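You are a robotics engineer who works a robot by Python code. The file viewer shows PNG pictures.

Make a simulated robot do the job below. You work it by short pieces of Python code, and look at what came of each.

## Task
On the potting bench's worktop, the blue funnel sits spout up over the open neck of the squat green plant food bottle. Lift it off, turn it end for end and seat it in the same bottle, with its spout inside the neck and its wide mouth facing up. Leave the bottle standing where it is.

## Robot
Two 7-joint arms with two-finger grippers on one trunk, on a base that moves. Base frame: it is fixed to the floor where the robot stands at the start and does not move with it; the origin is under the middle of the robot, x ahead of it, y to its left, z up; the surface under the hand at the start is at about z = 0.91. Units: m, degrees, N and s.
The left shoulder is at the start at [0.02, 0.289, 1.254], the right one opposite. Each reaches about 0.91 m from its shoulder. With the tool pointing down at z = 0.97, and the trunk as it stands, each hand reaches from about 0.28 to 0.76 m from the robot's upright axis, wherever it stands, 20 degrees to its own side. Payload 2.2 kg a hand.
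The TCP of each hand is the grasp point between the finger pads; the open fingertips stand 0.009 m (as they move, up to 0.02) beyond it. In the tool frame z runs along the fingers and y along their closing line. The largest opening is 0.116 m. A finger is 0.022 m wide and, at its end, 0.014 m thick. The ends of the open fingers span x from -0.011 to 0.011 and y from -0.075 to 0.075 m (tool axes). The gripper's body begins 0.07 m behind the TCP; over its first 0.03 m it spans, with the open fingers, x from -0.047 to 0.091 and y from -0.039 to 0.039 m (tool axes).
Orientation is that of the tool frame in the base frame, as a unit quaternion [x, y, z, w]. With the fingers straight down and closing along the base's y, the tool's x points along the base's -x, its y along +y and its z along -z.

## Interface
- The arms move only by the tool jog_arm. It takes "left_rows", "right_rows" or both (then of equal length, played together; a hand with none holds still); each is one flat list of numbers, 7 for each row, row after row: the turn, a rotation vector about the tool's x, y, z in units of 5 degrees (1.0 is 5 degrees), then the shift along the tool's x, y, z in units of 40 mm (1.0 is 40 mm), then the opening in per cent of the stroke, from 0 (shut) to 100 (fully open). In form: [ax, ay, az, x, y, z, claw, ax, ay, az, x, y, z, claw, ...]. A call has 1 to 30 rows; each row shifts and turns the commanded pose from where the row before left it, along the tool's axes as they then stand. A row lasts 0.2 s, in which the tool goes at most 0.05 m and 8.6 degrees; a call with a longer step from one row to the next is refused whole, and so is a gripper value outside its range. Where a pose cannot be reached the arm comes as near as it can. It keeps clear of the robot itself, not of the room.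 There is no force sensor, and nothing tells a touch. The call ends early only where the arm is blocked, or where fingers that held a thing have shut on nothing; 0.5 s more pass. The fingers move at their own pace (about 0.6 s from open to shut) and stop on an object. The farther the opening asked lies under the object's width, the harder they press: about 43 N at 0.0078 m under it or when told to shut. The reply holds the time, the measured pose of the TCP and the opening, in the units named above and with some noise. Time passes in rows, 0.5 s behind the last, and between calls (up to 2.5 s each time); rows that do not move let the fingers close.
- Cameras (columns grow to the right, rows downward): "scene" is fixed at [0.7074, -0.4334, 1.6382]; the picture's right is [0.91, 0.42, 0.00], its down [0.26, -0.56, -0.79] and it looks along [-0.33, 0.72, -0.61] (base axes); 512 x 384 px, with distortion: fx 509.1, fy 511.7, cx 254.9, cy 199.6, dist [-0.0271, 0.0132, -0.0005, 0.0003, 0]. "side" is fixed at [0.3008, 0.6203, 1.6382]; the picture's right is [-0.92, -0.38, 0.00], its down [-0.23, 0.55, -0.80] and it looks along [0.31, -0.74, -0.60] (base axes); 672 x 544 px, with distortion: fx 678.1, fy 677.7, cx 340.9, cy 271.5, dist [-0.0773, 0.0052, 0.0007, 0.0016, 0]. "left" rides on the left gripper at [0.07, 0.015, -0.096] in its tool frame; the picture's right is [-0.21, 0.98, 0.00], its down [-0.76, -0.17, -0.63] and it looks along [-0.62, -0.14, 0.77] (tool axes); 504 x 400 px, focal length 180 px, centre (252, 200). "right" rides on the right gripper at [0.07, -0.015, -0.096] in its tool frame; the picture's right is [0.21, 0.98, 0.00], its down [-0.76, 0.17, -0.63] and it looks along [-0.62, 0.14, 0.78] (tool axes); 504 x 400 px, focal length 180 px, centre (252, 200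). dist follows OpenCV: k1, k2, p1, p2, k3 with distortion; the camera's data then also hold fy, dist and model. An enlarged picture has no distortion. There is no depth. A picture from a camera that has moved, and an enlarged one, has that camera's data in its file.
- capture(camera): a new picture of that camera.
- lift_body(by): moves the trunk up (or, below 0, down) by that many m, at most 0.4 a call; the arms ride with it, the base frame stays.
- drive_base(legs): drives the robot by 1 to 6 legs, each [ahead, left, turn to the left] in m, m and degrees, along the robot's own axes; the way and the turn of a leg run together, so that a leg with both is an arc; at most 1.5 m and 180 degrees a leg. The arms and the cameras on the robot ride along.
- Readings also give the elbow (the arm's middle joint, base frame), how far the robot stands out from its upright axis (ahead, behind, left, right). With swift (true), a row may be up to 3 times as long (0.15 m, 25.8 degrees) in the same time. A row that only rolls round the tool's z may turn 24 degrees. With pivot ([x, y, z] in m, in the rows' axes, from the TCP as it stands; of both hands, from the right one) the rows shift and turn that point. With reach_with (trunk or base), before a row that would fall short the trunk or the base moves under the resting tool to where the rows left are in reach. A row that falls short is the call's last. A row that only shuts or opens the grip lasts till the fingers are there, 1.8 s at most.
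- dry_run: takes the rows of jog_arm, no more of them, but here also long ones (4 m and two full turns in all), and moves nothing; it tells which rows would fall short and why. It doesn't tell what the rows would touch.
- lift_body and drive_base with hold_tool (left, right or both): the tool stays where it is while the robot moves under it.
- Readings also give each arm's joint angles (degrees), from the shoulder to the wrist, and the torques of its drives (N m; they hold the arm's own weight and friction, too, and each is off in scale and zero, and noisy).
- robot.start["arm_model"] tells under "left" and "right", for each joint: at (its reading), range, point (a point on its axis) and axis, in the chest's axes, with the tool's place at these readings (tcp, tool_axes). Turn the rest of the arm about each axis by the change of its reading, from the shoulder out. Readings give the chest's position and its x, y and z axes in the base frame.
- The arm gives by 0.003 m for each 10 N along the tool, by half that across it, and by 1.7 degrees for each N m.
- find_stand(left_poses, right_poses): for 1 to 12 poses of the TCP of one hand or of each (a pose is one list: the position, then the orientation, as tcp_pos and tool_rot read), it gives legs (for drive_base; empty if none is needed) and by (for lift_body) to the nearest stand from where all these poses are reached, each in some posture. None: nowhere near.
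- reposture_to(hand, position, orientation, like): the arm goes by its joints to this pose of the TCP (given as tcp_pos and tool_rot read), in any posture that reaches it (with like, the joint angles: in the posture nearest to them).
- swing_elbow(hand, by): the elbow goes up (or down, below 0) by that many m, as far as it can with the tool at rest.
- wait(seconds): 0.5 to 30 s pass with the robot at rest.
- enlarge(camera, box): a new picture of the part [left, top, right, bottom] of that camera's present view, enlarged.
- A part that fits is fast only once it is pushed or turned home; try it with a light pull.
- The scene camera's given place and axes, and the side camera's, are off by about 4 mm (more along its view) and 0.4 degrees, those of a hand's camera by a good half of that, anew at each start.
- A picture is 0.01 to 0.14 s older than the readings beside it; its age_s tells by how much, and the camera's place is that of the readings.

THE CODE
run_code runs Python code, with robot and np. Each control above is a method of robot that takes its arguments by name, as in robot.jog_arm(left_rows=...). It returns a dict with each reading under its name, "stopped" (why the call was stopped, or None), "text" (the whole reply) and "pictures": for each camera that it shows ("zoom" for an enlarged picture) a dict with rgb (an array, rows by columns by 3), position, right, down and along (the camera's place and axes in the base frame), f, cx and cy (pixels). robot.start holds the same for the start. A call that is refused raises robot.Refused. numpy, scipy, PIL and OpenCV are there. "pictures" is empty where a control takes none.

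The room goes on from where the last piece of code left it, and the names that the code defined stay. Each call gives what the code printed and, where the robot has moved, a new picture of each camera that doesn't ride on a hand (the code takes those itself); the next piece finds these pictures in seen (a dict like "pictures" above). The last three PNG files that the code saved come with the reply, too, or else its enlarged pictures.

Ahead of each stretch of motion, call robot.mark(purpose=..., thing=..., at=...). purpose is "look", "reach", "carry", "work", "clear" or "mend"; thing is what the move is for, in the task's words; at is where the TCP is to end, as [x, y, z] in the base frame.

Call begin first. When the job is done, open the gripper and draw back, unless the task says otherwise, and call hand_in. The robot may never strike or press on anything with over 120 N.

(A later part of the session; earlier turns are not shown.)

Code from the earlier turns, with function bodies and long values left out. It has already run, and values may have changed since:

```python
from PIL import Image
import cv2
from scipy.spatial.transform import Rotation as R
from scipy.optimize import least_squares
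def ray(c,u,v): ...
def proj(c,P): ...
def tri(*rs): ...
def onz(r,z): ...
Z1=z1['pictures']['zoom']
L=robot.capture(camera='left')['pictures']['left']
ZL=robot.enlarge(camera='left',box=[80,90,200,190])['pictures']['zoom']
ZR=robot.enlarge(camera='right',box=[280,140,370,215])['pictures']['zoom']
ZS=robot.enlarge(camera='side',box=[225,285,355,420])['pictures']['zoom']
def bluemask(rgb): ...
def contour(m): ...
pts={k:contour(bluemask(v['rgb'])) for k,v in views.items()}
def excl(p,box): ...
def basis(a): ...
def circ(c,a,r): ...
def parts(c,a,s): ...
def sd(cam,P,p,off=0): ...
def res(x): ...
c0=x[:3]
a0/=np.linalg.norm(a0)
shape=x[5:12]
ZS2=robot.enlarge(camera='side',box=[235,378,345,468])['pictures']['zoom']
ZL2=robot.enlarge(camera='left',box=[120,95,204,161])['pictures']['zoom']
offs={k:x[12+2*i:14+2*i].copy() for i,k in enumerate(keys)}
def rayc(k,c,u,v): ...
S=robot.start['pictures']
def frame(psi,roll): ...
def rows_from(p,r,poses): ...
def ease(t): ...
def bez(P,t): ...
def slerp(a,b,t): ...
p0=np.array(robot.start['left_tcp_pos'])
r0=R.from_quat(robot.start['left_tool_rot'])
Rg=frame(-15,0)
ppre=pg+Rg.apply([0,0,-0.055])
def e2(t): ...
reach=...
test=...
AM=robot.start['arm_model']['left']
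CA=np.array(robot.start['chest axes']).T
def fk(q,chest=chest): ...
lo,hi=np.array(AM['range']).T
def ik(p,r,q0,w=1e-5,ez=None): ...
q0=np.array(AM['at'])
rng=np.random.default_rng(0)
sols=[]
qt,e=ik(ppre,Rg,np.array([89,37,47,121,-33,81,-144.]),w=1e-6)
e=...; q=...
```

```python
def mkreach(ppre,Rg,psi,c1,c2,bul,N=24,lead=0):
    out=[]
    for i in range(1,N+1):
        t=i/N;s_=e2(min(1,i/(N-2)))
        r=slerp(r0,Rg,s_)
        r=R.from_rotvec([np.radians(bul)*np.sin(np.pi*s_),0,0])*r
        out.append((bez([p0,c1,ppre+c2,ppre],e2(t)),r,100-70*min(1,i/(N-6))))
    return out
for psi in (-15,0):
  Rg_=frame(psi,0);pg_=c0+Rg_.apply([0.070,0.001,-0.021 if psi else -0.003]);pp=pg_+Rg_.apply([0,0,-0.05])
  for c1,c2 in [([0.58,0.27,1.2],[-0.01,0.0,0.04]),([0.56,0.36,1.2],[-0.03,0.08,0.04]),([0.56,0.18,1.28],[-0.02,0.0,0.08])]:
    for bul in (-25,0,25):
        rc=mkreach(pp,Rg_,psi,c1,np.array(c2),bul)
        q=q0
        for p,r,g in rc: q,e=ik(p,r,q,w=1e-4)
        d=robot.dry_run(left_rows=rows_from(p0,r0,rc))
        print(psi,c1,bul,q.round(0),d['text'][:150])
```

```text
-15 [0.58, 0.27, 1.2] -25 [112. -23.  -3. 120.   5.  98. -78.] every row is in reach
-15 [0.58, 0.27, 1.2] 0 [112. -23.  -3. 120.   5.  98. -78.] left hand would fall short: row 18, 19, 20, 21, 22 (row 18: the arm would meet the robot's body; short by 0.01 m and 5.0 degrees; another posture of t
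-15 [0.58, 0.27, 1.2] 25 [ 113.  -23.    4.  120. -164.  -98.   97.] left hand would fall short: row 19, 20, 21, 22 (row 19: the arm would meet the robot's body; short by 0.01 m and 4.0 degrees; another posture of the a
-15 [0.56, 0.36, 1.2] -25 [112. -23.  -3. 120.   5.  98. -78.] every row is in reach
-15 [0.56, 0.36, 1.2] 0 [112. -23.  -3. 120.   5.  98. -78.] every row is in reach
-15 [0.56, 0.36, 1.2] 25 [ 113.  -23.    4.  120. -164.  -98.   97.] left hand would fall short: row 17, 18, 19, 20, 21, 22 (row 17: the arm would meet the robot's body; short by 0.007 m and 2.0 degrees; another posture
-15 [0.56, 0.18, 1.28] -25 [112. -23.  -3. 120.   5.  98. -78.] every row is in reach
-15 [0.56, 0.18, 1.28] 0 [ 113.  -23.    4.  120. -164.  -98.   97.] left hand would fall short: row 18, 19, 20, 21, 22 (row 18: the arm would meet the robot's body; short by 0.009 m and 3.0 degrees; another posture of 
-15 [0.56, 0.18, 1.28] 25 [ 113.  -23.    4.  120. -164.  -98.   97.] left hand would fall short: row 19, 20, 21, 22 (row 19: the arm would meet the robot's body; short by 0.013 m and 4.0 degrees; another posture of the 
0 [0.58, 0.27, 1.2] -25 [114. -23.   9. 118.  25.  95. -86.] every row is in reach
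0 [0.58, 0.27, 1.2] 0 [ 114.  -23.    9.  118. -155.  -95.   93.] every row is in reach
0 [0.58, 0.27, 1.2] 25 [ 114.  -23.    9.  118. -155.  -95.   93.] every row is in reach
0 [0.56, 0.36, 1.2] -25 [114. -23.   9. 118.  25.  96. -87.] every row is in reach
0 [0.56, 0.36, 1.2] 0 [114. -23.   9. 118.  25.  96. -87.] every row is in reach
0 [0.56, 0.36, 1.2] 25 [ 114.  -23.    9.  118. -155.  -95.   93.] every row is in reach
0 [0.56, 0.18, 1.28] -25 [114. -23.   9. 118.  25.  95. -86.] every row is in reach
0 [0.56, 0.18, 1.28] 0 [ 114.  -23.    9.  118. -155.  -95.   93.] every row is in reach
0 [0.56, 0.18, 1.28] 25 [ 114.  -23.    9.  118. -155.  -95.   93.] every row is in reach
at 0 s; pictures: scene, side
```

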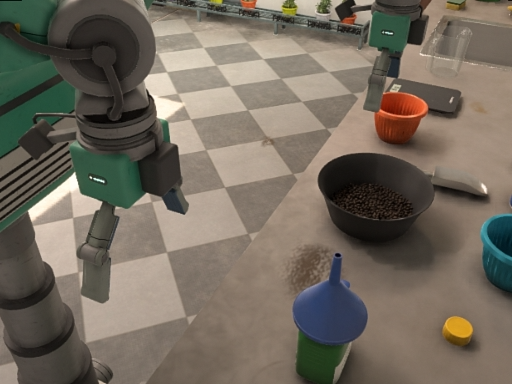

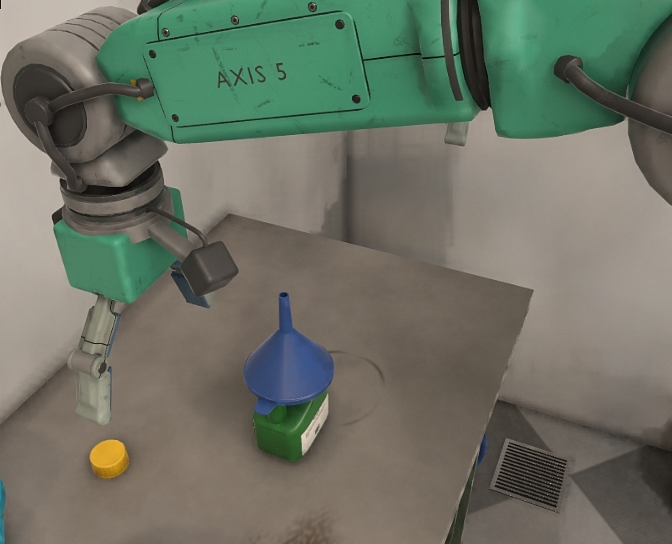

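```python
def full(psi,psif,c1,c2,bul):
    Rg_=frame(psi,0);pg_=c0+Rg_.apply([0.070,0.001,-0.003+0.068*np.sin(np.radians(psi))]);pp=pg_+Rg_.apply([0,0,-0.05])
    rc=mkreach(pp,Rg_,psi,c1,np.array(c2),bul)
    rel=Rg_.inv().apply(c0-pg_);Rf=frame(psif,-180);pf=np.array([c0[0],c0[1],1.225])-Rf.apply(rel)
    pl=pg_+[0,0,0.08]
    t=rc[1::2]+[(pg_,Rg_,30),(pl,Rg_,0)]+[(pl+(pf-pl)*s_,frame(psi+(psif-psi)*s_,-180*s_),0) for s_ in (.25,.5,.75,1)]+[(pf-[0,0,0.095],Rf,0),(pf-[0,0,0.095]+Rf.apply([0.02,0,-0.07]),Rf,30)]
    return rc,t
box=np.array([[a,b,c] for a in (-.047,.091) for b in (-.045,.045) for c in (-.07,-.16)]+[[a,b,.02] for a in (-.011,.011) for b in (-.04,.04)])
for psi,psif in ((-15,-25),(-10,-20),(-5,-15),(-10,-10)):
  for c1,c2,bul in [([0.56,0.32,1.2],[-0.02,0.04,0.04],-15),([0.57,0.29,1.2],[-0.02,0.02,0.04],-25)]:
    rc,t=full(psi,psif,c1,c2,bul)
    d=robot.dry_run(left_rows=rows_from(p0,r0,t))
    Pts=np.vstack([p+r.apply(box) for p,r,g in rc])
    db=np.hypot(np.maximum(0,np.hypot(Pts[:,0]-.57,Pts[:,1]-.475)-.13),np.maximum(0,Pts[:,2]-1.01)).min()
    df=(np.hypot(Pts[:,0]-c0[0],Pts[:,1]-c0[1])-.057).min()
    print(psi,psif,bul,'bowl',db.round(3),'funnel',df.round(3),d['text'][:200])
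```

```text
-15 -25 -15 bowl 0.079 funnel 0.021 every row is in reach
-15 -25 -25 bowl 0.082 funnel 0.021 every row is in reach
-10 -20 -15 bowl 0.092 funnel 0.017 every row is in reach
-10 -20 -25 bowl 0.095 funnel 0.017 every row is in reach
-5 -15 -15 bowl 0.105 funnel 0.014 every row is in reach
-5 -15 -25 bowl 0.108 funnel 0.014 every row is in reach
-10 -10 -15 bowl 0.092 funnel 0.017 every row is in reach
-10 -10 -25 bowl 0.095 funnel 0.017 every row is in reach
at 0 s; pictures: scene, side
```

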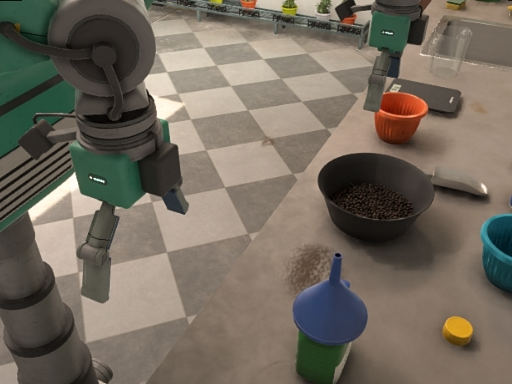

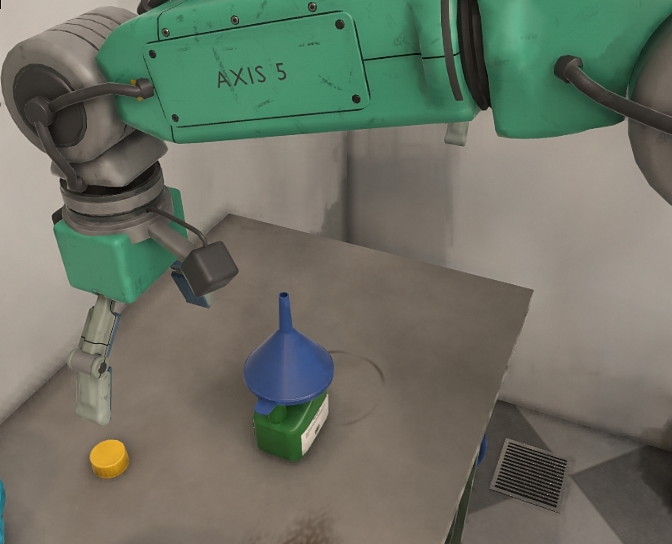

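```python
psi=-10
rc,t=full(psi,-20,[0.56,0.32,1.2],[-0.02,0.04,0.04],-15)
rows=rows_from(p0,r0,rc);A=np.array(rows).reshape(-1,7)
print((np.linalg.norm(A[:,:3],axis=1)*5).round(1),(np.linalg.norm(A[:,3:6],axis=1)*.04).max())
d=robot.dry_run(left_rows=rows);print(d['text'])
assert 'every row' in d['text']
robot.mark(purpose='reach',thing='blue funnel',at=[float(v) for v in rc[-1][0]])
o=robot.jog_arm(left_rows=rows);print(o['text'])
cmd=(rc[-1][0],rc[-1][1]);print(cmd[0],cmd[1].as_quat())
L1=robot.capture(camera='left')['pictures']['left']
Image.fromarray(L1['rgb']).resize((1008,800),Image.LANCZOS).save('l1.png')
```

```text
[2.8 3.4 4.  4.5 5.  5.4 5.8 6.1 6.4 6.7 7.  7.3 7.5 7.6 7.6 7.4 7.2 6.8
 6.3 5.6 4.9 4.  0.  0. ] 0.019643517802627214
every row is in reach
time: 6.6
left_tcp_pos: [0.5427, 0.1598, 1.0262]
left_tool_rot: [0.54, 0.456, 0.455, 0.542]
left_width: 0.0337
left_joint angles: [112.4, -10.2, 9.6, 121.2, 3.3, 99.6, -94.4]
left_joint torques: [19.38, 1.48, 1.65, -0.59, 0.02, 1.28, -0.13]
left_elbow: [0.3637, 0.2182, 1.3621]
right_tcp_pos: [0.4506, -0.1475, 1.3039]
right_tool_rot: [0.001, 1.0, 0.0, -0.001]
right_width: 0.1145
right_joint angles: [157.2, 12.4, 37.6, 95.5, -24.2, -74.2, 39.7]
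right_joint torques: [15.46, 1.03, 2.64, -7.59, -0.13, 0.06, 0.05]
right_elbow: [0.1816, -0.3501, 1.5764]
left joints allow a turn about the tool's z of: [30.0, -360.0]
trunk travel left (down, up): [-0.398, 0.092]
robot x, y, heading: [-0.0021, -0.0019, 0.2]
stands out: [0.567, 0.275, 0.355, 0.424]
chest position: [0.0043, 0.0006, 1.2531]
chest axes: [[1.0, 0.0, -0.0039], [0.0, 1.0, 0.0004], [0.0039, -0.0004, 1.0]]
[0.5427 0.1607 1.0233] [0.5417 0.4545 0.4545 0.5417]
at 7 s; pictures: scene, side, l1.png
```

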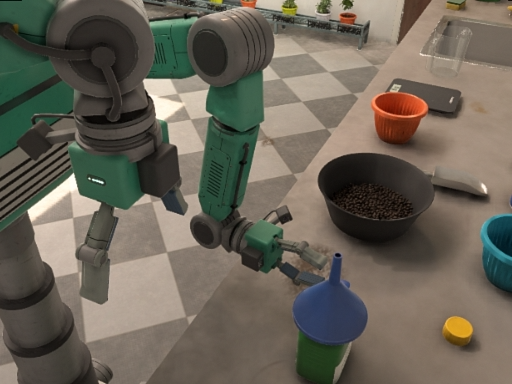

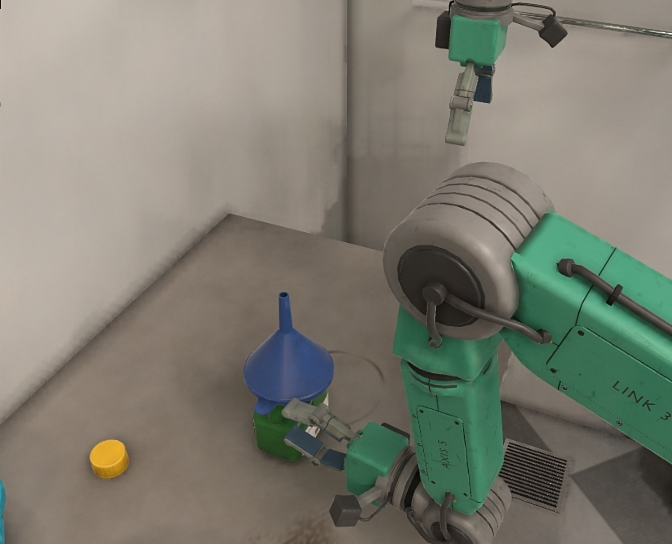

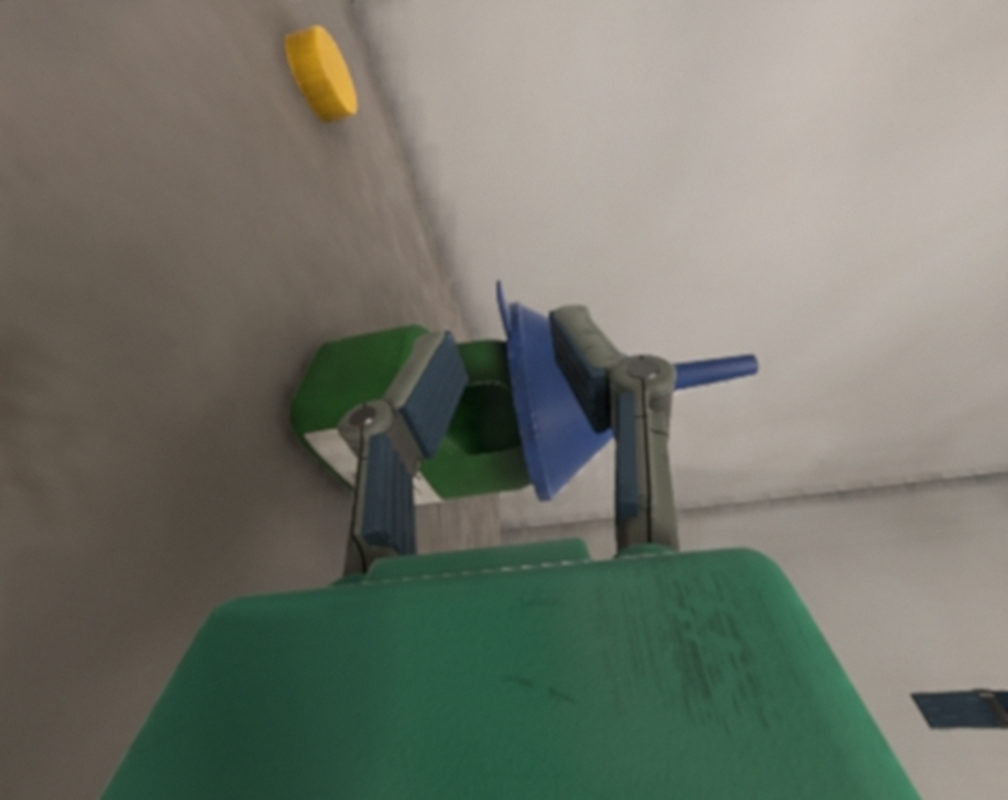

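```python
pm=np.array(o['left_tcp_pos']);rm=R.from_quat(o['left_tool_rot'])
A1=robot.enlarge(camera='left',box=[185,128,325,240])['pictures']['zoom']
A2=robot.enlarge(camera='side',box=[245,380,357,470])['pictures']['zoom']
A3=robot.enlarge(camera='scene',box=[272,232,362,300])['pictures']['zoom']
print(A1['position'],rm.inv().apply(A1['position']-pm))
w=o['left_width']/2
for nm,c,k in (('a1',A1,None),('a2',A2,'side'),('a3',A3,'scene')):
    im=cv2.resize(c['rgb'],None,fx=2,fy=2,interpolation=cv2.INTER_CUBIC);of=0 if k is None else offs[k]*c['f']
    for sgn in (-1,1):
        P=pm+rm.apply([[a,sgn*w,b] for a,b in ((-.011,-.02),(-.011,.02),(.011,.02),(.011,-.02))])
        cv2.polylines(im,[((proj(c,P)+of)*2).round().astype(np.int32)],True,(255,0,0),1)
    cv2.polylines(im,[((proj(c,circ(c0,a0,shape[0]))+of)*2).round().astype(np.int32)],True,(255,255,0),1)
    T=c0+np.array([[.0125,.056,.002],[.0115,.073,.002],[.006,.078,.002],[-.005,.078,.002],[-.0095,.073,.002],[-.0105,.056,.002]])
    cv2.polylines(im,[((proj(c,T)+of)*2).round().astype(np.int32)],False,(255,255,0),1)
    Image.fromarray(im).save(nm+'.png')
```

```text
[0.4609 0.2444 1.0404] [ 0.0694  0.0145 -0.095 ]
at 7 s; pictures: a1.png, a2.png, a3.png
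```

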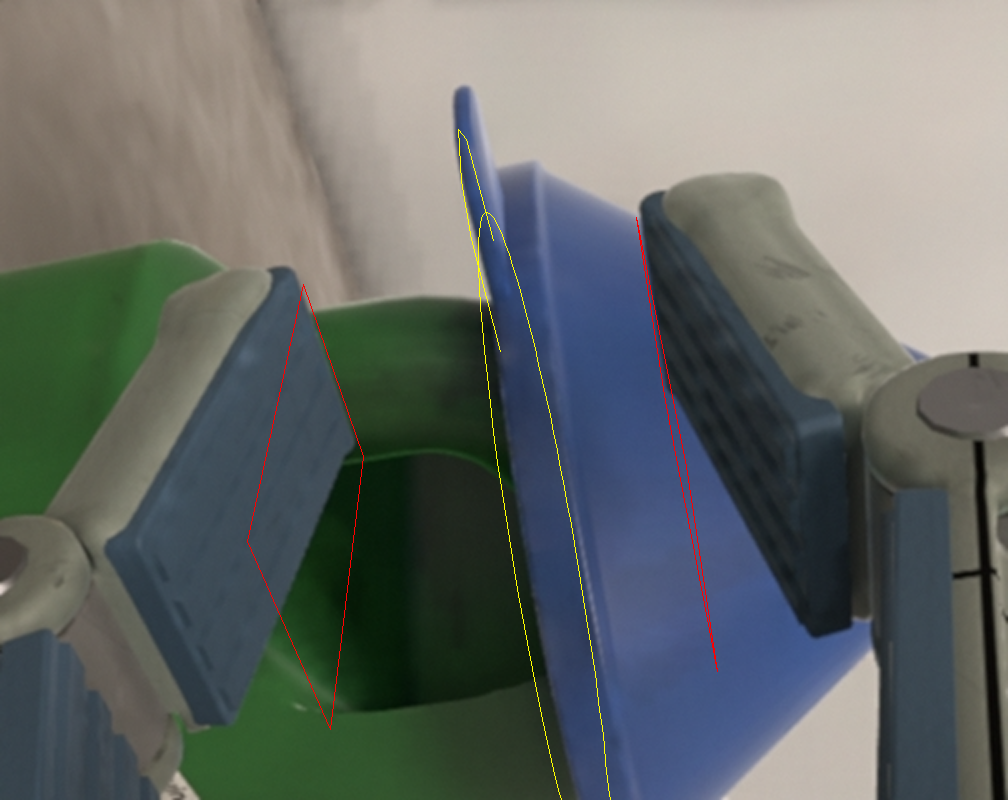

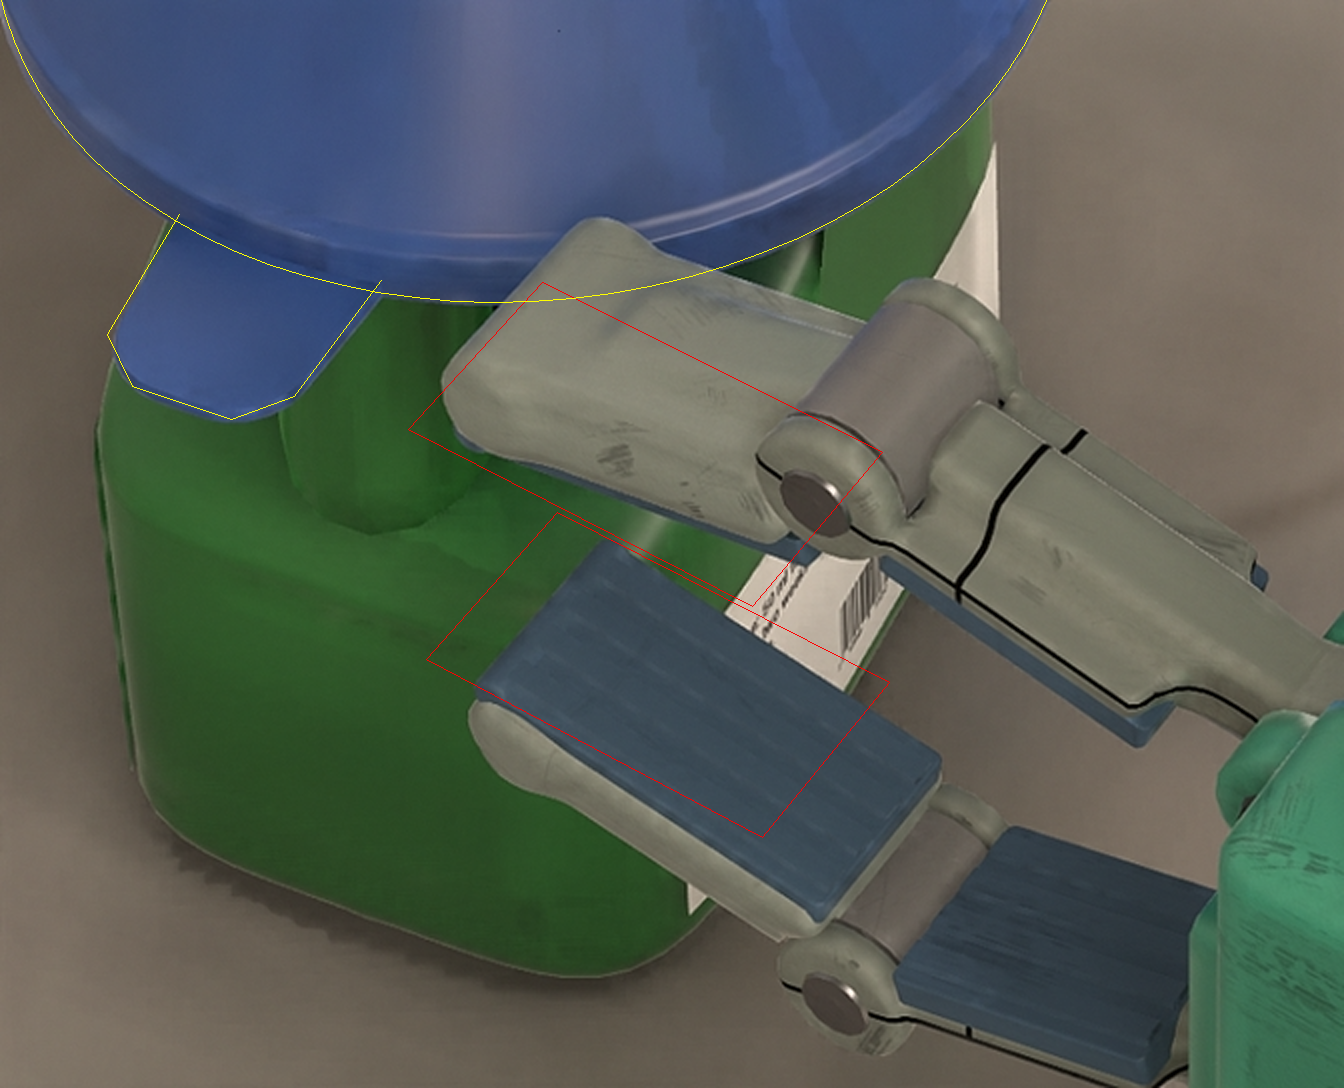

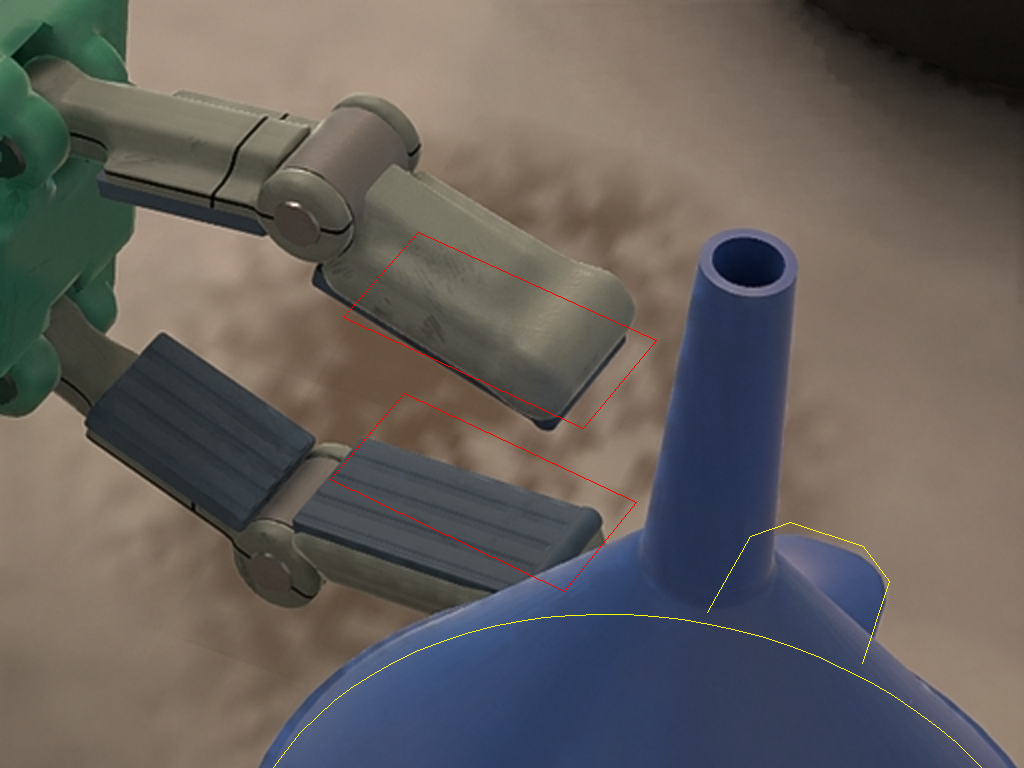

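```python
def onplane_tool(c,u,v,p,r,xv):
    o_,d_=ray(c,u,v);o_=r.inv().apply(o_-p);d_=r.inv().apply(d_);return o_+d_*(xv-o_[0])/d_[0]
print('now')
for nm,(u,v),xv in [('low tip +',(293,272),.011),('low base +',(132,545),.011),('low tip -',(356,443),-.011),('low base -',(234,722),-.011),('up tip +',(642,203),.011),('up base +',(803,425),.011),('up tip -',(665,378),-.011),('up base -',(808,633),-.011)]:
    print(nm,onplane_tool(A1,u/2,v/2,pm,rm,xv))
print('open')
for nm,(u,v),xv in [('low tip +',(318,371),.011),('low base +',(303,445),.011),('low tip -',(347,412),-.011),('low base -',(344,490),-.011),('up tip +',(705,298),.011),('up base +',(715,372),.011),('up tip -',(699,345),-.011),('up base -',(702,435),-.011)]:
    print(nm,onplane_tool(L,u/2,v/2,p0,r0,xv))
print('tri')
for nm,a,b in [('low tip +',(293,272),(478,688)),('low base +',(132,545),(822,912)),('low tip -',(356,443),(610,540)),('low base -',(234,722),(940,760))]:
    P,e=tri(ray(A1,a[0]/2,a[1]/2),rayc('side',A2,b[0]/2,b[1]/2));print(nm,rm.inv().apply(P-pm),e)
B=robot.enlarge(camera='scene',box=[60,170,200,310])
```

```text
now
low tip + [ 0.011  -0.0183  0.023 ]
low base + [ 0.011  -0.0267 -0.018 ]
low tip - [-0.011  -0.0179  0.0227]
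low base - [-0.011  -0.026  -0.0174]
up tip + [0.011  0.0177 0.0227]
up base + [ 0.011   0.0257 -0.0176]
up tip - [-0.011   0.0174  0.0244]
up base - [-0.011   0.0249 -0.0172]
open
low tip + [ 0.011  -0.0681  0.0143]
low base + [ 0.011  -0.0551 -0.0259]
low tip - [-0.011  -0.0685  0.0158]
low base - [-0.011  -0.0545 -0.0253]
up tip + [0.011  0.0677 0.0127]
up base + [ 0.011   0.0548 -0.0242]
up tip - [-0.011   0.0709  0.0189]
up base - [-0.011   0.0545 -0.0241]
tri
low tip + [ 0.0143 -0.015   0.0128] [0.0017348656251988778, 0.0017348656251986916]
low base + [ 0.0147 -0.0218 -0.0268] [0.00252845693291882, 0.00252845693291891]
low tip - [-0.0072 -0.0148  0.0131] [0.0023295885509897088, 0.0023295885509898267]
low base - [-0.007  -0.0224 -0.0252] [0.0029160109230676368, 0.0029160109230676624]
at 7 s; pictures: 052_zoom.png
```

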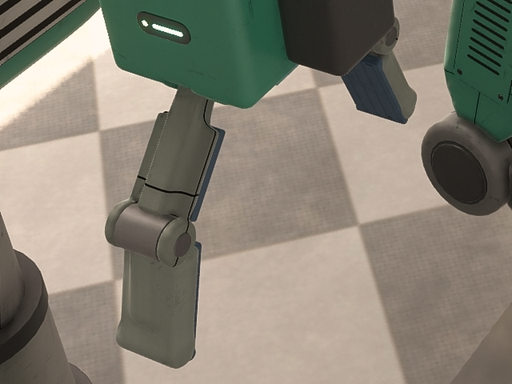

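```python
A4=robot.enlarge(camera='left',box=[160,110,390,290])['pictures']['zoom']
Image.fromarray(cv2.resize(A4['rgb'],None,fx=3,fy=3,interpolation=cv2.INTER_CUBIC)).save('a4.png')
A5=robot.enlarge(camera='right',box=[290,120,390,200])['pictures']['zoom']
Image.fromarray(cv2.resize(A5['rgb'],None,fx=2,fy=2,interpolation=cv2.INTER_CUBIC)).save('a5.png')
for c in (L1,A1,A4): print(c['position'],c['along'],c['f'],c['cx'],c['cy'])
for c in (S['left'],L,ZL,ZL2): print(c['position'],c['along'],r0.inv().apply(c['position']-p0))
```

```text
[0.4609 0.2444 1.0404] [ 0.659  -0.7402 -0.1334] 180.1 252.0 200.0
[0.4609 0.2444 1.0404] [ 0.659  -0.7402 -0.1334] 643.3 241.3 257.1
[0.4609 0.2444 1.0404] [ 0.659  -0.7402 -0.1334] 394.7 201.6 200.0
[0.5079 0.3476 1.3845] [ 0.618  -0.1339 -0.7747] [ 0.0709  0.0154 -0.096 ]
[0.5079 0.3476 1.3845] [ 0.618  -0.1339 -0.7747] [ 0.0709  0.0154 -0.096 ]
[0.5079 0.3476 1.3845] [ 0.618  -0.1339 -0.7747] [ 0.0709  0.0154 -0.096 ]
[0.5079 0.3476 1.3845] [ 0.618  -0.1339 -0.7747] [ 0.0709  0.0154 -0.096 ]
at 7 s; pictures: a4.png, a5.png
```

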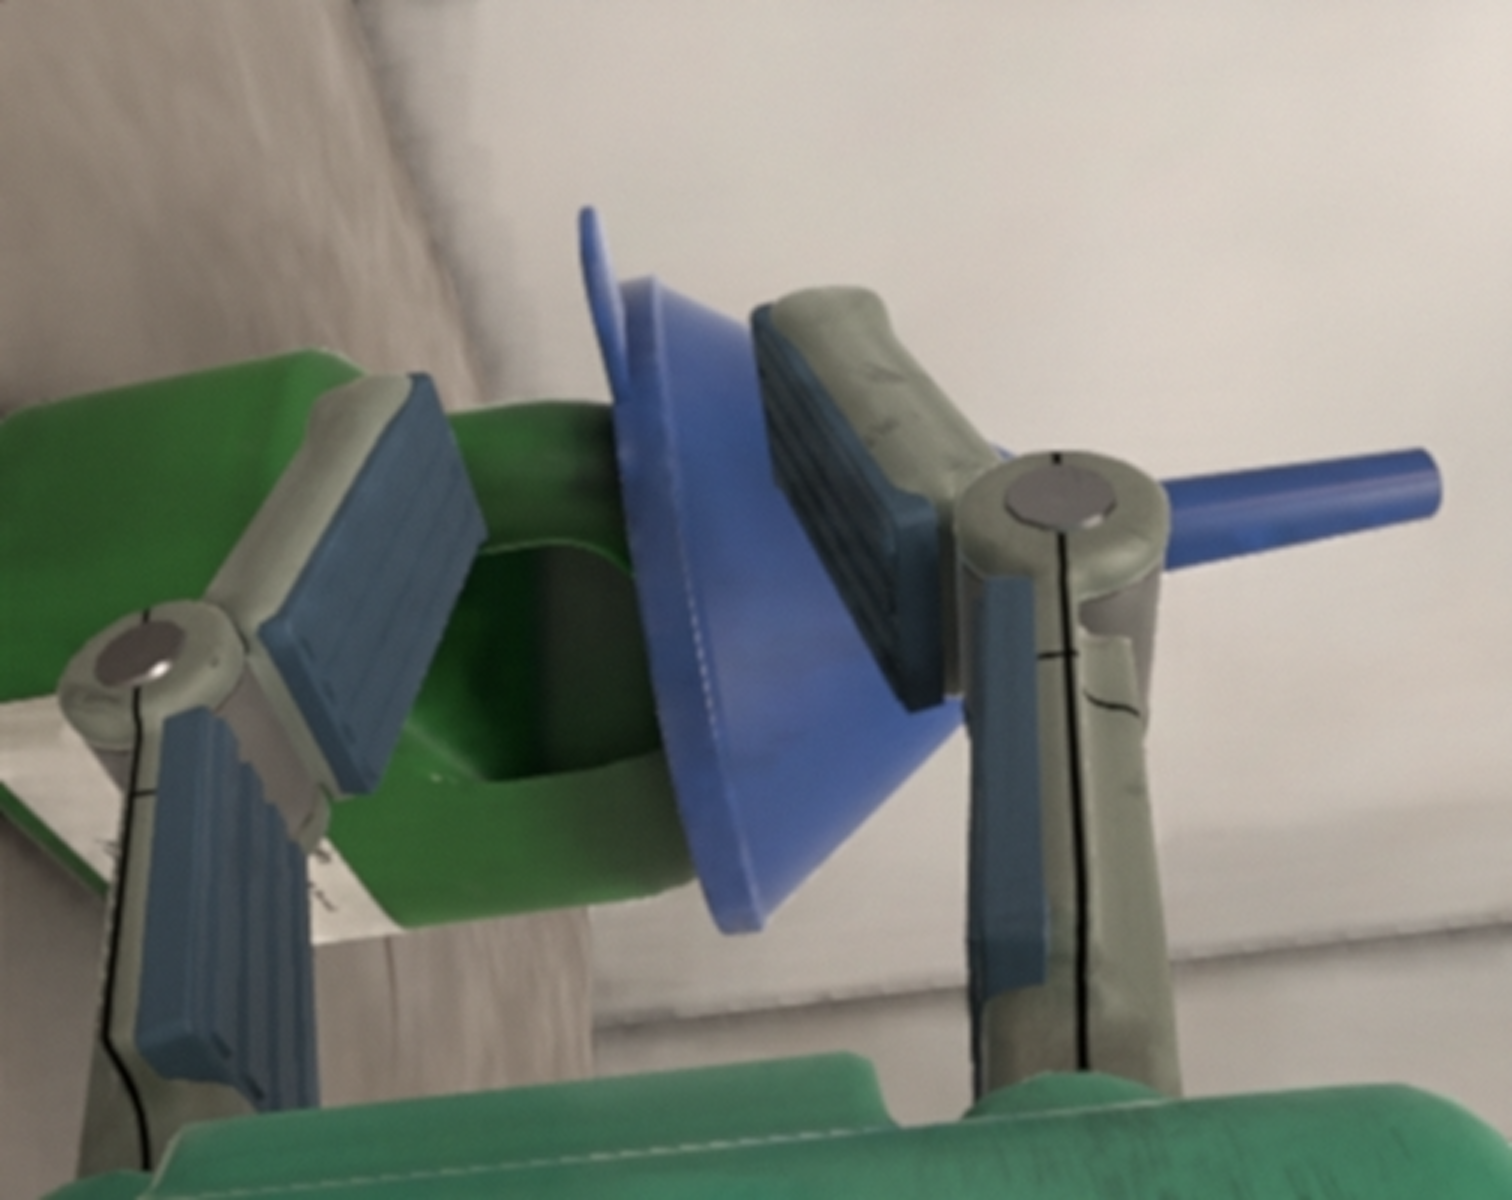

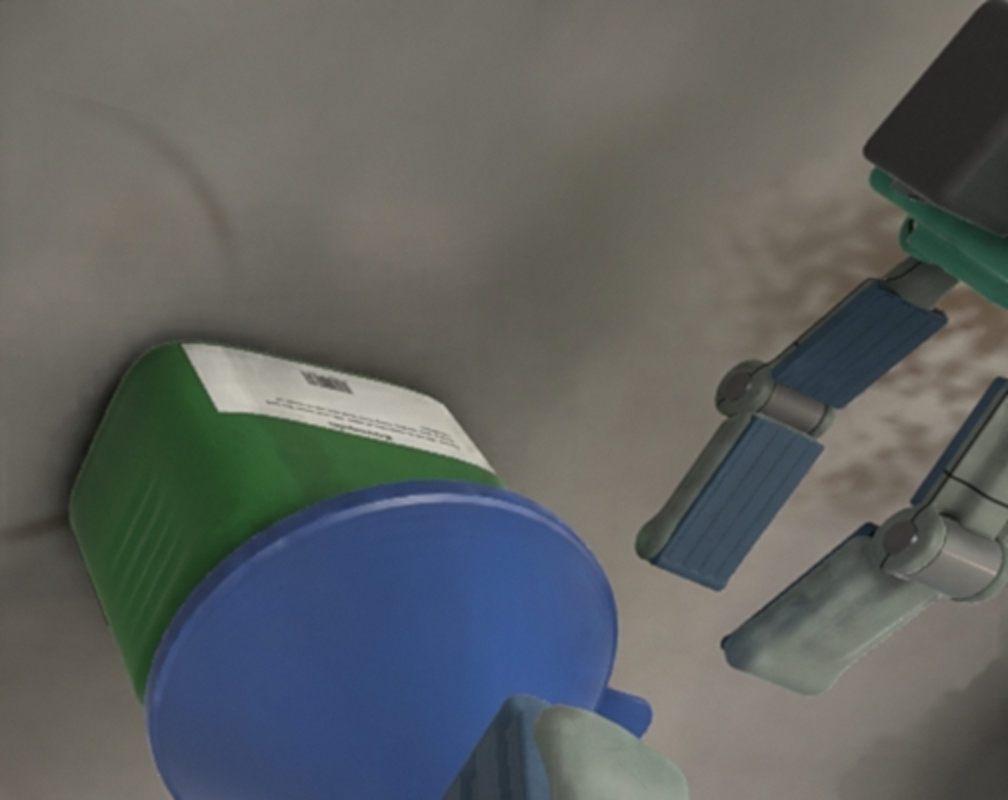

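```python
def adj(c,d):
    M=np.c_[c['right'],c['down'],c['along']];M2=M@R.from_rotvec(d[3:]).as_matrix()
    c2=dict(c);c2.update(position=c['position']+M@d[:3],right=M2[:,0],down=M2[:,1],along=M2[:,2]);return c2
def px(u,v,k): return np.array([(u+.5)/k-.5,(v+.5)/k-.5])
sil4=np.array([px(u,v,3) for u,v in [(636,280),(652,276),(700,302),(745,325),(620,470),(634,580),(662,740),(690,850),(715,920),(740,934),(800,887),(870,816),(950,736),(1180,480),(1300,464),(1415,449),(1441,485),(1425,518),(1300,543),(1180,568)]])
p5=excl(contour(bluemask(A5['rgb'])),[215,338,504,410]);p5=p5[p5[:,1]<395]
sil=[('scene',Z1,pts['scene'][::14],.5),('side',ZS,pts['side'][::22],.5),('l0',ZL,pts['left'][::14],.5),('r0',ZR,pts['right'][::14],.5),('l1',A4,sil4,0),('r1',A5,p5[::14],.5)]
# feature: name,sx,sy
obs=[('l1',A4,'pin',1,1,px(1060,496,3)),('l1',A4,'pin',1,-1,px(140,653,3)),
('side',A2,'pin',1,1,px(815,504,2)),('side',A2,'pin',1,-1,px(834,1004,2)),
('scene',A3,'pin',-1,1,px(297,224,2)),('scene',A3,'pin',-1,-1,px(269,572,2)),
('r1',A5,'pin',-1,1,px(900,540,2)),('r1',A5,'pin',-1,-1,px(736,387,2)),
('l1',A1,'tip',1,-1,px(293,272,2)),('l1',A1,'tip',-1,-1,px(356,443,2)),('l1',A1,'tip',1,1,px(642,203,2)),
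('l1',A1,'base',1,-1,px(132,545,2)),('l1',A1,'base',-1,-1,px(234,722,2)),('l1',A1,'base',1,1,px(803,425,2)),('l1',A1,'base',-1,1,px(808,633,2)),
('side',A2,'tip',1,-1,px(478,688,2)),('side',A2,'tip',-1,-1,px(610,540,2)),('side',A2,'base',1,-1,px(822,912,2)),('side',A2,'base',-1,-1,px(940,760,2)),
('scene',A3,'tip',1,-1,px(595,508,2)),('scene',A3,'base',1,-1,px(370,438,2)),('scene',A3,'base',-1,-1,px(295,522,2)),
('r1',A5,'tip',1,-1,px(724,587,2)),('r1',A5,'tip',-1,-1,px(656,564,2)),('r1',A5,'base',1,-1,px(823,446,2)),('r1',A5,'base',-1,-1,px(760,417,2))]
def camd(x):
    d=x[:54].reshape(9,6)
    return dict(scene=d[0],side=d[1],left=d[2],right=d[3],l0=d[2]+d[4],l1=d[2]+d[5],r0=d[3]+d[6],r1=d[3]+d[7],tool=d[8])
sig=np.array([[.003,.003,.005,.005,.005,.005]]*2+[[.002,.002,.003,.003,.003,.003]]*2+[[.0006]*3+[.002]*3]*5).ravel()
def resb(x):
    D=camd(x);out=[x[:54]/sig]
    c=x[54:57];a=np.array([x[57],x[58],1]);a/=np.linalg.norm(a);P=parts(c,a,x[59:66])
    for k,cam,p,b in sil: out.append((sd(adj(cam,D[k]),P,p)+b)/1.0)
    F=dict(pin=x[66:69],tip=x[69:72],base=np.r_[x[69],x[72:74]])
    pt=pm+D['tool'][:3];rt=rm*R.from_rotvec(D['tool'][3:])
    for k,cam,nm,sx,sy,uv in obs:
        out.append((proj(adj(cam,D[k]),pt+rt.apply(F[nm]*[sx,sy,1]))[0]-uv)/(0.7 if nm=='pin' else 2))
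    return np.concatenate(out)
xb0=np.r_[np.zeros(54),c0,0,0,shape,.014,.035,-.03,.011,.017,.018,.025,-.022]
sb=least_squares(resb,xb0,loss='soft_l1',f_scale=1.5,x_scale=0.003);xb=sb.x;D=camd(xb)
print(sb.cost);print({k:v for k,v in D.items()});print('funnel',xb[54:66]);print('finger',xb[66:])
print(sb.fun[-52:].round(1))
C=np.linalg.inv(sb.jac.T@sb.jac);print(np.sqrt(np.diag(C))[54:])
c1_=xb[54:57];shape=xb[59:66]
for u,v in [(152,124),(123,185),(140,207),(190,220),(213,210),(254,155)]: print(onz(ray(adj(ZS2,D['side']),u,v),c1_[2]+.001)-c1_)
print('tab end',tri(ray(adj(ZS2,D['side']),135,203),ray(adj(A4,D['l1']),*px(588,208,3))))
print('open pins',[onplane_tool(adj(L,D['l0']),*px(u,v,2),p0,r0,xb[66]) for u,v in [(258,466),(780,385)]])
print('open tips',[onplane_tool(adj(L,D['l0']),*px(u,v,2),p0,r0,xb[69]) for u,v in [(318,371),(705,298),(303,445),(715,372)]])
```

```text
64.70698266959964
{'scene': array([ 0.0003, -0.0028, -0.0032,  0.0041,  0.0036, -0.0001]), 'side': array([-0.0008,  0.0003,  0.0004, -0.002 , -0.0003,  0.0031]), 'left': array([ 0.0003,  0.0026,  0.0006, -0.0006, -0.0018, -0.0032]), 'right': array([ 0.0013, -0.0006, -0.0028, -0.0008,  0.0023, -0.0006]), 'l0': array([ 0.0002,  0.0028,  0.0008, -0.0006, -0.0028, -0.0049]), 'l1': array([ 0.0005,  0.0026,  0.0004, -0.0008, -0.0016, -0.0029]), 'r0': array([ 0.0013, -0.0007, -0.0028, -0.0012,  0.0021, -0.0007]), 'r1': array([ 0.0015, -0.0006, -0.0029, -0.0007,  0.0036, -0.0007]), 'tool': array([-0.    , -0.    , -0.0003, -0.0001,  0.001 ,  0.0006])}
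funnel [ 0.5975  0.082   1.0239  0.0025 -0.0009  0.057   0.006   0.0561  0.0714
  0.0083  0.0058  0.1246]
finger [ 0.0123  0.0365 -0.0241  0.0107  0.0174  0.0178  0.0252 -0.0216]
[-0.1 -0.1 -0.1  0.  -1.   0.1  0.4  0.  -0.3 -0.2  1.3  0.2  0.4 -0.7
  0.8 -0.5 -0.3 -0.2 -1.2 -0.4 -0.2 -0.3  0.4 -1.  -1.6  0.6 -0.5  0.4
  2.2  0.9  1.8 -1.4  0.3 -0.3 -0.8 -1.2  0.1 -0.8 -0.1  0.1 -1.2  0.
 -0.1 -0.2 -0.5  0.8  0.2 -0.1  0.2  0.5 -0.7  0.4]
[0.0009 0.0006 0.0006 0.002  0.0022 0.0002 0.0003 0.0003 0.0005 0.0001
 0.0001 0.0005 0.0002 0.0002 0.0012 0.0001 0.0002 0.0012 0.0002 0.0012]
[0.013  0.0566 0.001 ]
[0.0107 0.0732 0.001 ]
[0.0048 0.077  0.001 ]
[-0.0059  0.0762  0.001 ]
[-0.009   0.0722  0.001 ]
[-0.0099  0.0562  0.001 ]
tab end (array([0.6036, 0.1588, 1.0252]), [5.1105737000797155e-05, 5.1105737000557784e-05])
open pins [array([ 0.0123, -0.0613, -0.0372]), array([ 0.0123,  0.0611, -0.0371])]
open tips [array([ 0.0107, -0.0659,  0.0086]), array([0.0107, 0.0649, 0.0082]), array([ 0.0107, -0.0531, -0.0301]), array([ 0.0107,  0.0526, -0.0276])]
at 7 s; pictures: none, as the robot has not moved
```

```python
def state(o): return np.array(o['left_tcp_pos']),R.from_quat(o['left_tool_rot'])
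ps=pm+[0,0,-0.0005];rs=slerp(rm,cmd[1],0.5)
Rg=frame(-1,0);pg=c1_+Rg.apply([0.0697,0.0011,-0.0148]);print(pg)
n=7
path=[(bez([ps,ps+[0.015,-0.005,0],pg+[-0.015,0.0005,0],pg],e2(i/n)),slerp(rs,Rg,e2(min(1,i/(n-1)))),30-12*i/n) for i in range(1,n+1)]
rows=rows_from(ps,rs,path)
d=robot.dry_run(left_rows=rows);assert 'every row' in d['text'],d['text']
robot.mark(purpose='reach',thing='blue funnel',at=[float(v) for v in pg])
o=robot.jog_arm(left_rows=rows);print(o['text'][:330]);cmd=(pg,Rg)
def look(boxes,k=2):
    out={}
    for cam,b in boxes.items():
        out[cam]=robot.enlarge(camera=cam,box=b)['pictures']['zoom']
        Image.fromarray(cv2.resize(out[cam]['rgb'],None,fx=k,fy=k,interpolation=cv2.INTER_CUBIC)).save(f'v_{cam}.png')
    return out
V=look(dict(left=[185,128,325,240],side=[235,365,347,455],right=[310,150,390,214]))
```

```text
[0.5839 0.152  1.025 ]
time: 8.6
left_tcp_pos: [0.584, 0.1517, 1.0242]
left_tool_rot: [0.506, 0.496, 0.495, 0.503]
left_width: 0.0187
left_joint angles: [111.9, -10.7, 14.1, 112.8, 14.1, 93.3, -98.7]
left_joint torques: [20.39, 2.08, 1.7, -1.18, -0.09, 1.38, -0.05]
left_elbow: [0.3616, 0.2113, 1.362]
right_tcp_pos: [0.4506, -0.1477, 1.3039]
right_tool
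at 9 s; pictures: scene, side, v_left.png, v_side.png, v_right.png
```

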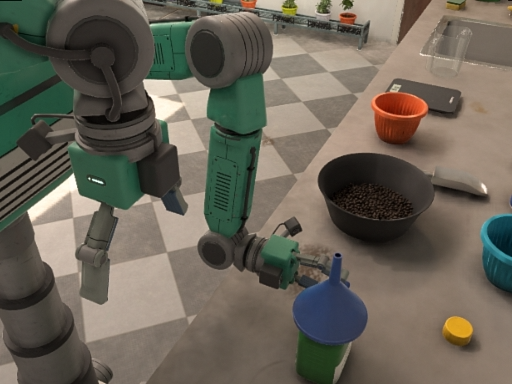

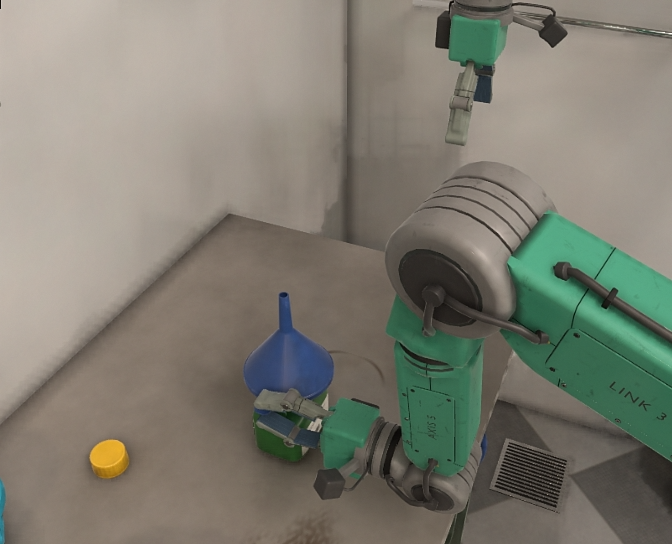

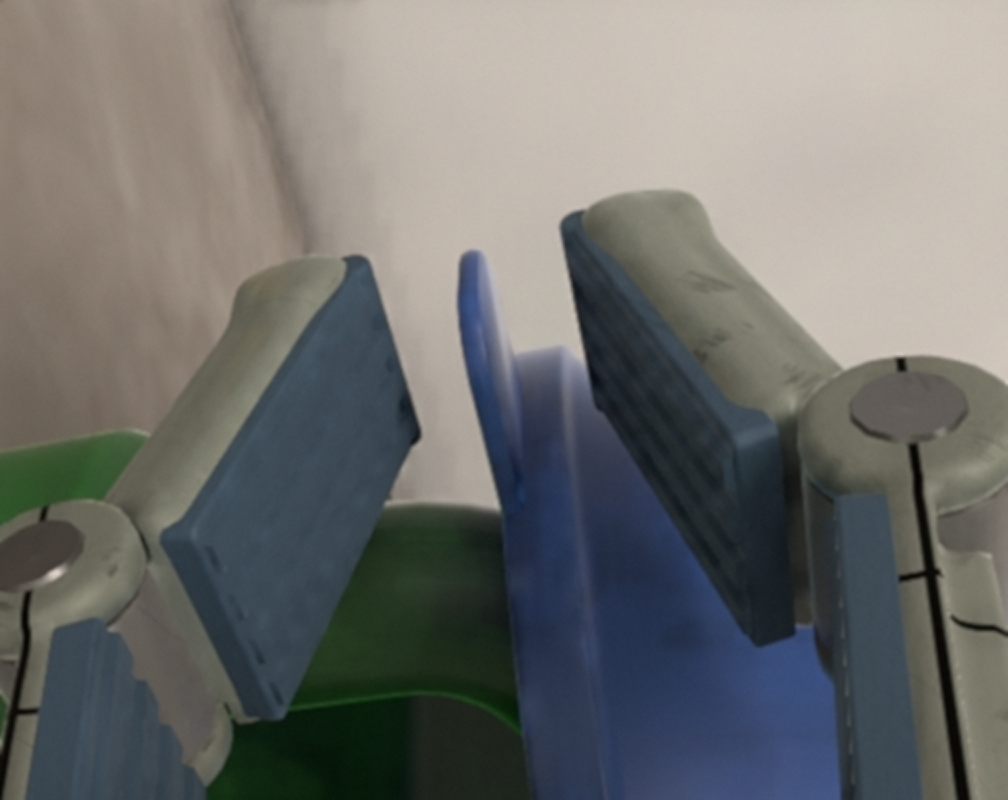

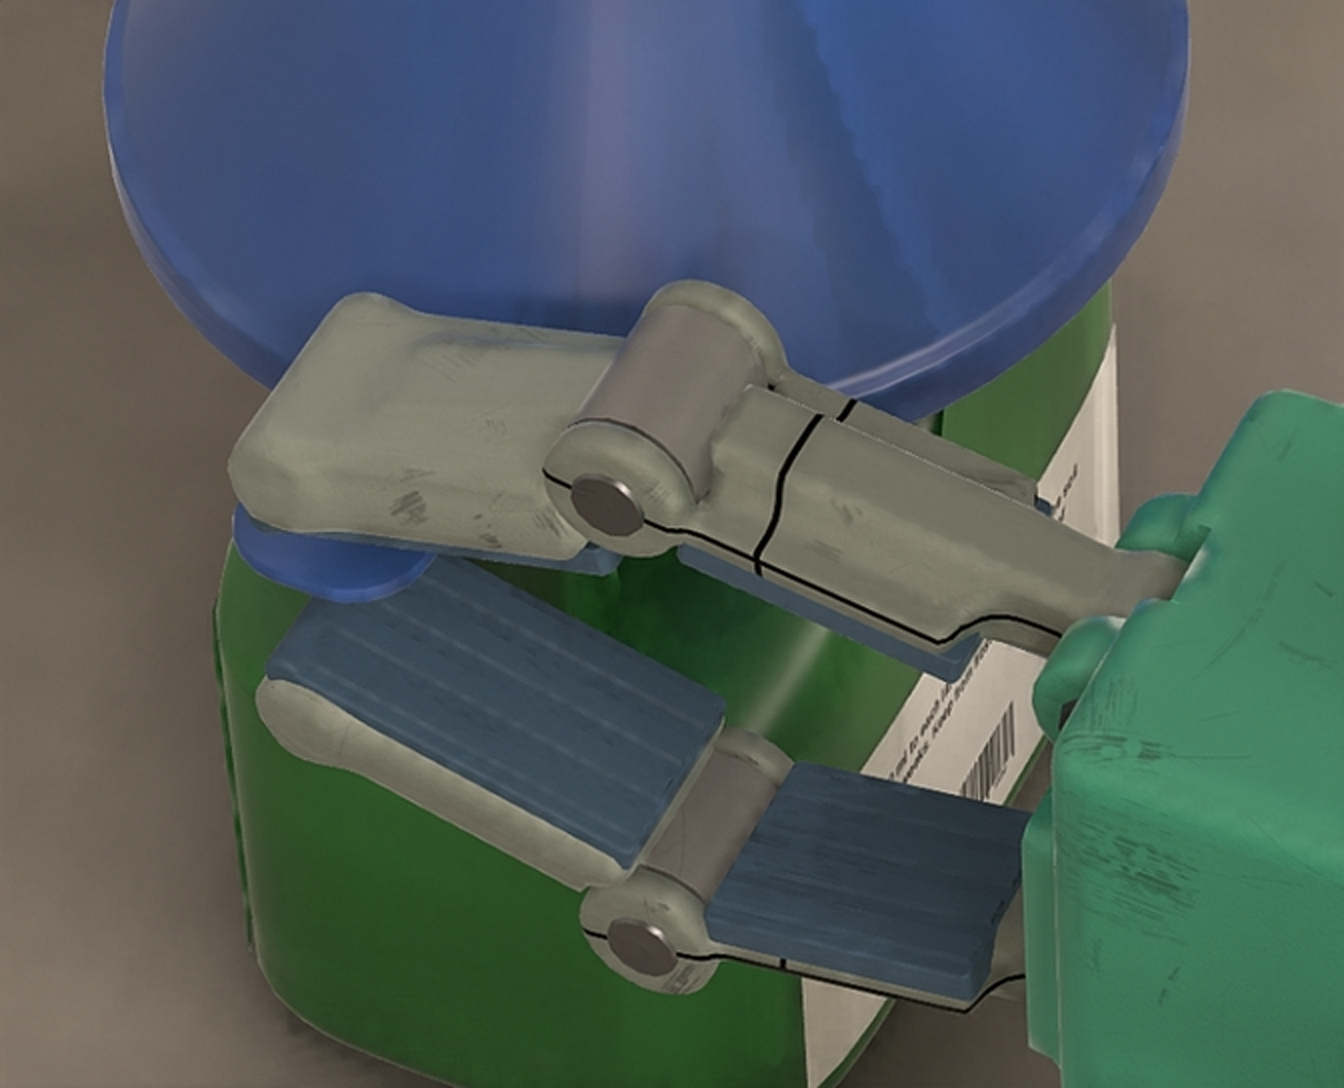

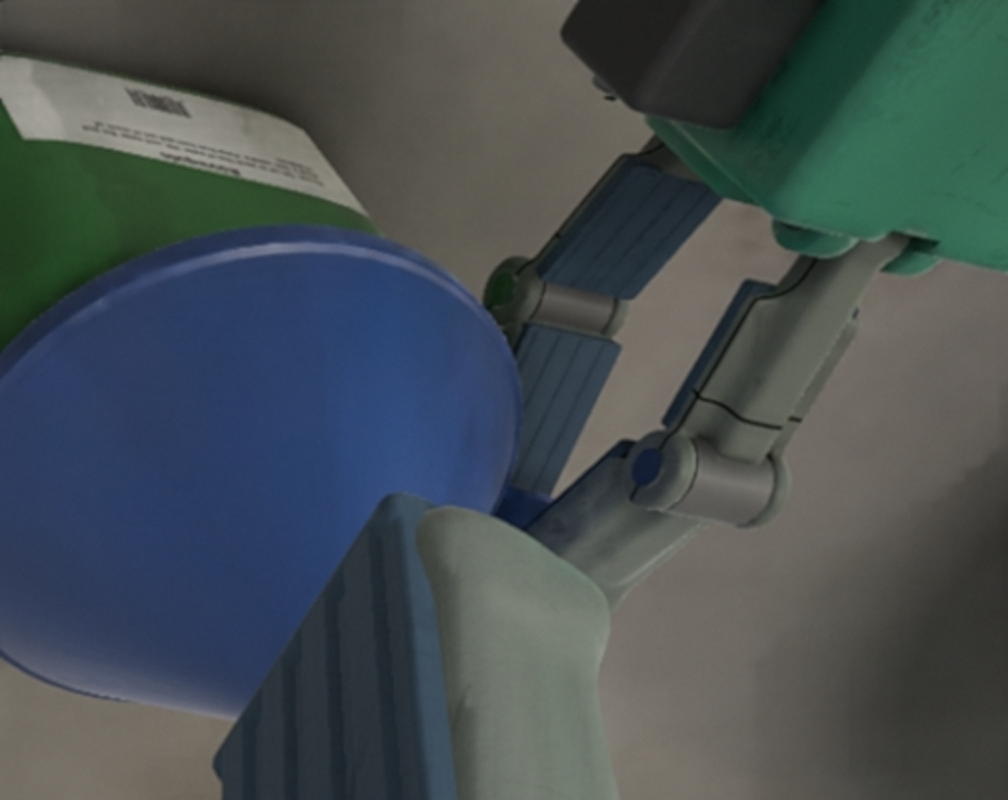

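```python
o=robot.jog_arm(left_rows=[0,0,0,0,0,0,0]);print(o['text'][:330])
V=look(dict(left=[170,110,390,285],side=[215,285,385,455],right=[290,130,400,218]))
```

```text
time: 9.2
left_tcp_pos: [0.5831, 0.1514, 1.0234]
left_tool_rot: [0.504, 0.494, 0.498, 0.504]
left_width: 0.0012
left_joint angles: [111.7, -10.8, 14.0, 112.8, 14.1, 93.8, -98.7]
left_joint torques: [19.66, 1.74, 2.52, -1.29, -0.25, 1.23, -0.06]
left_elbow: [0.3634, 0.213, 1.3585]
right_tcp_pos: [0.4506, -0.1476, 1.3039]
right_to
at 9 s; pictures: scene, side, v_left.png, v_side.png, v_right.png
```

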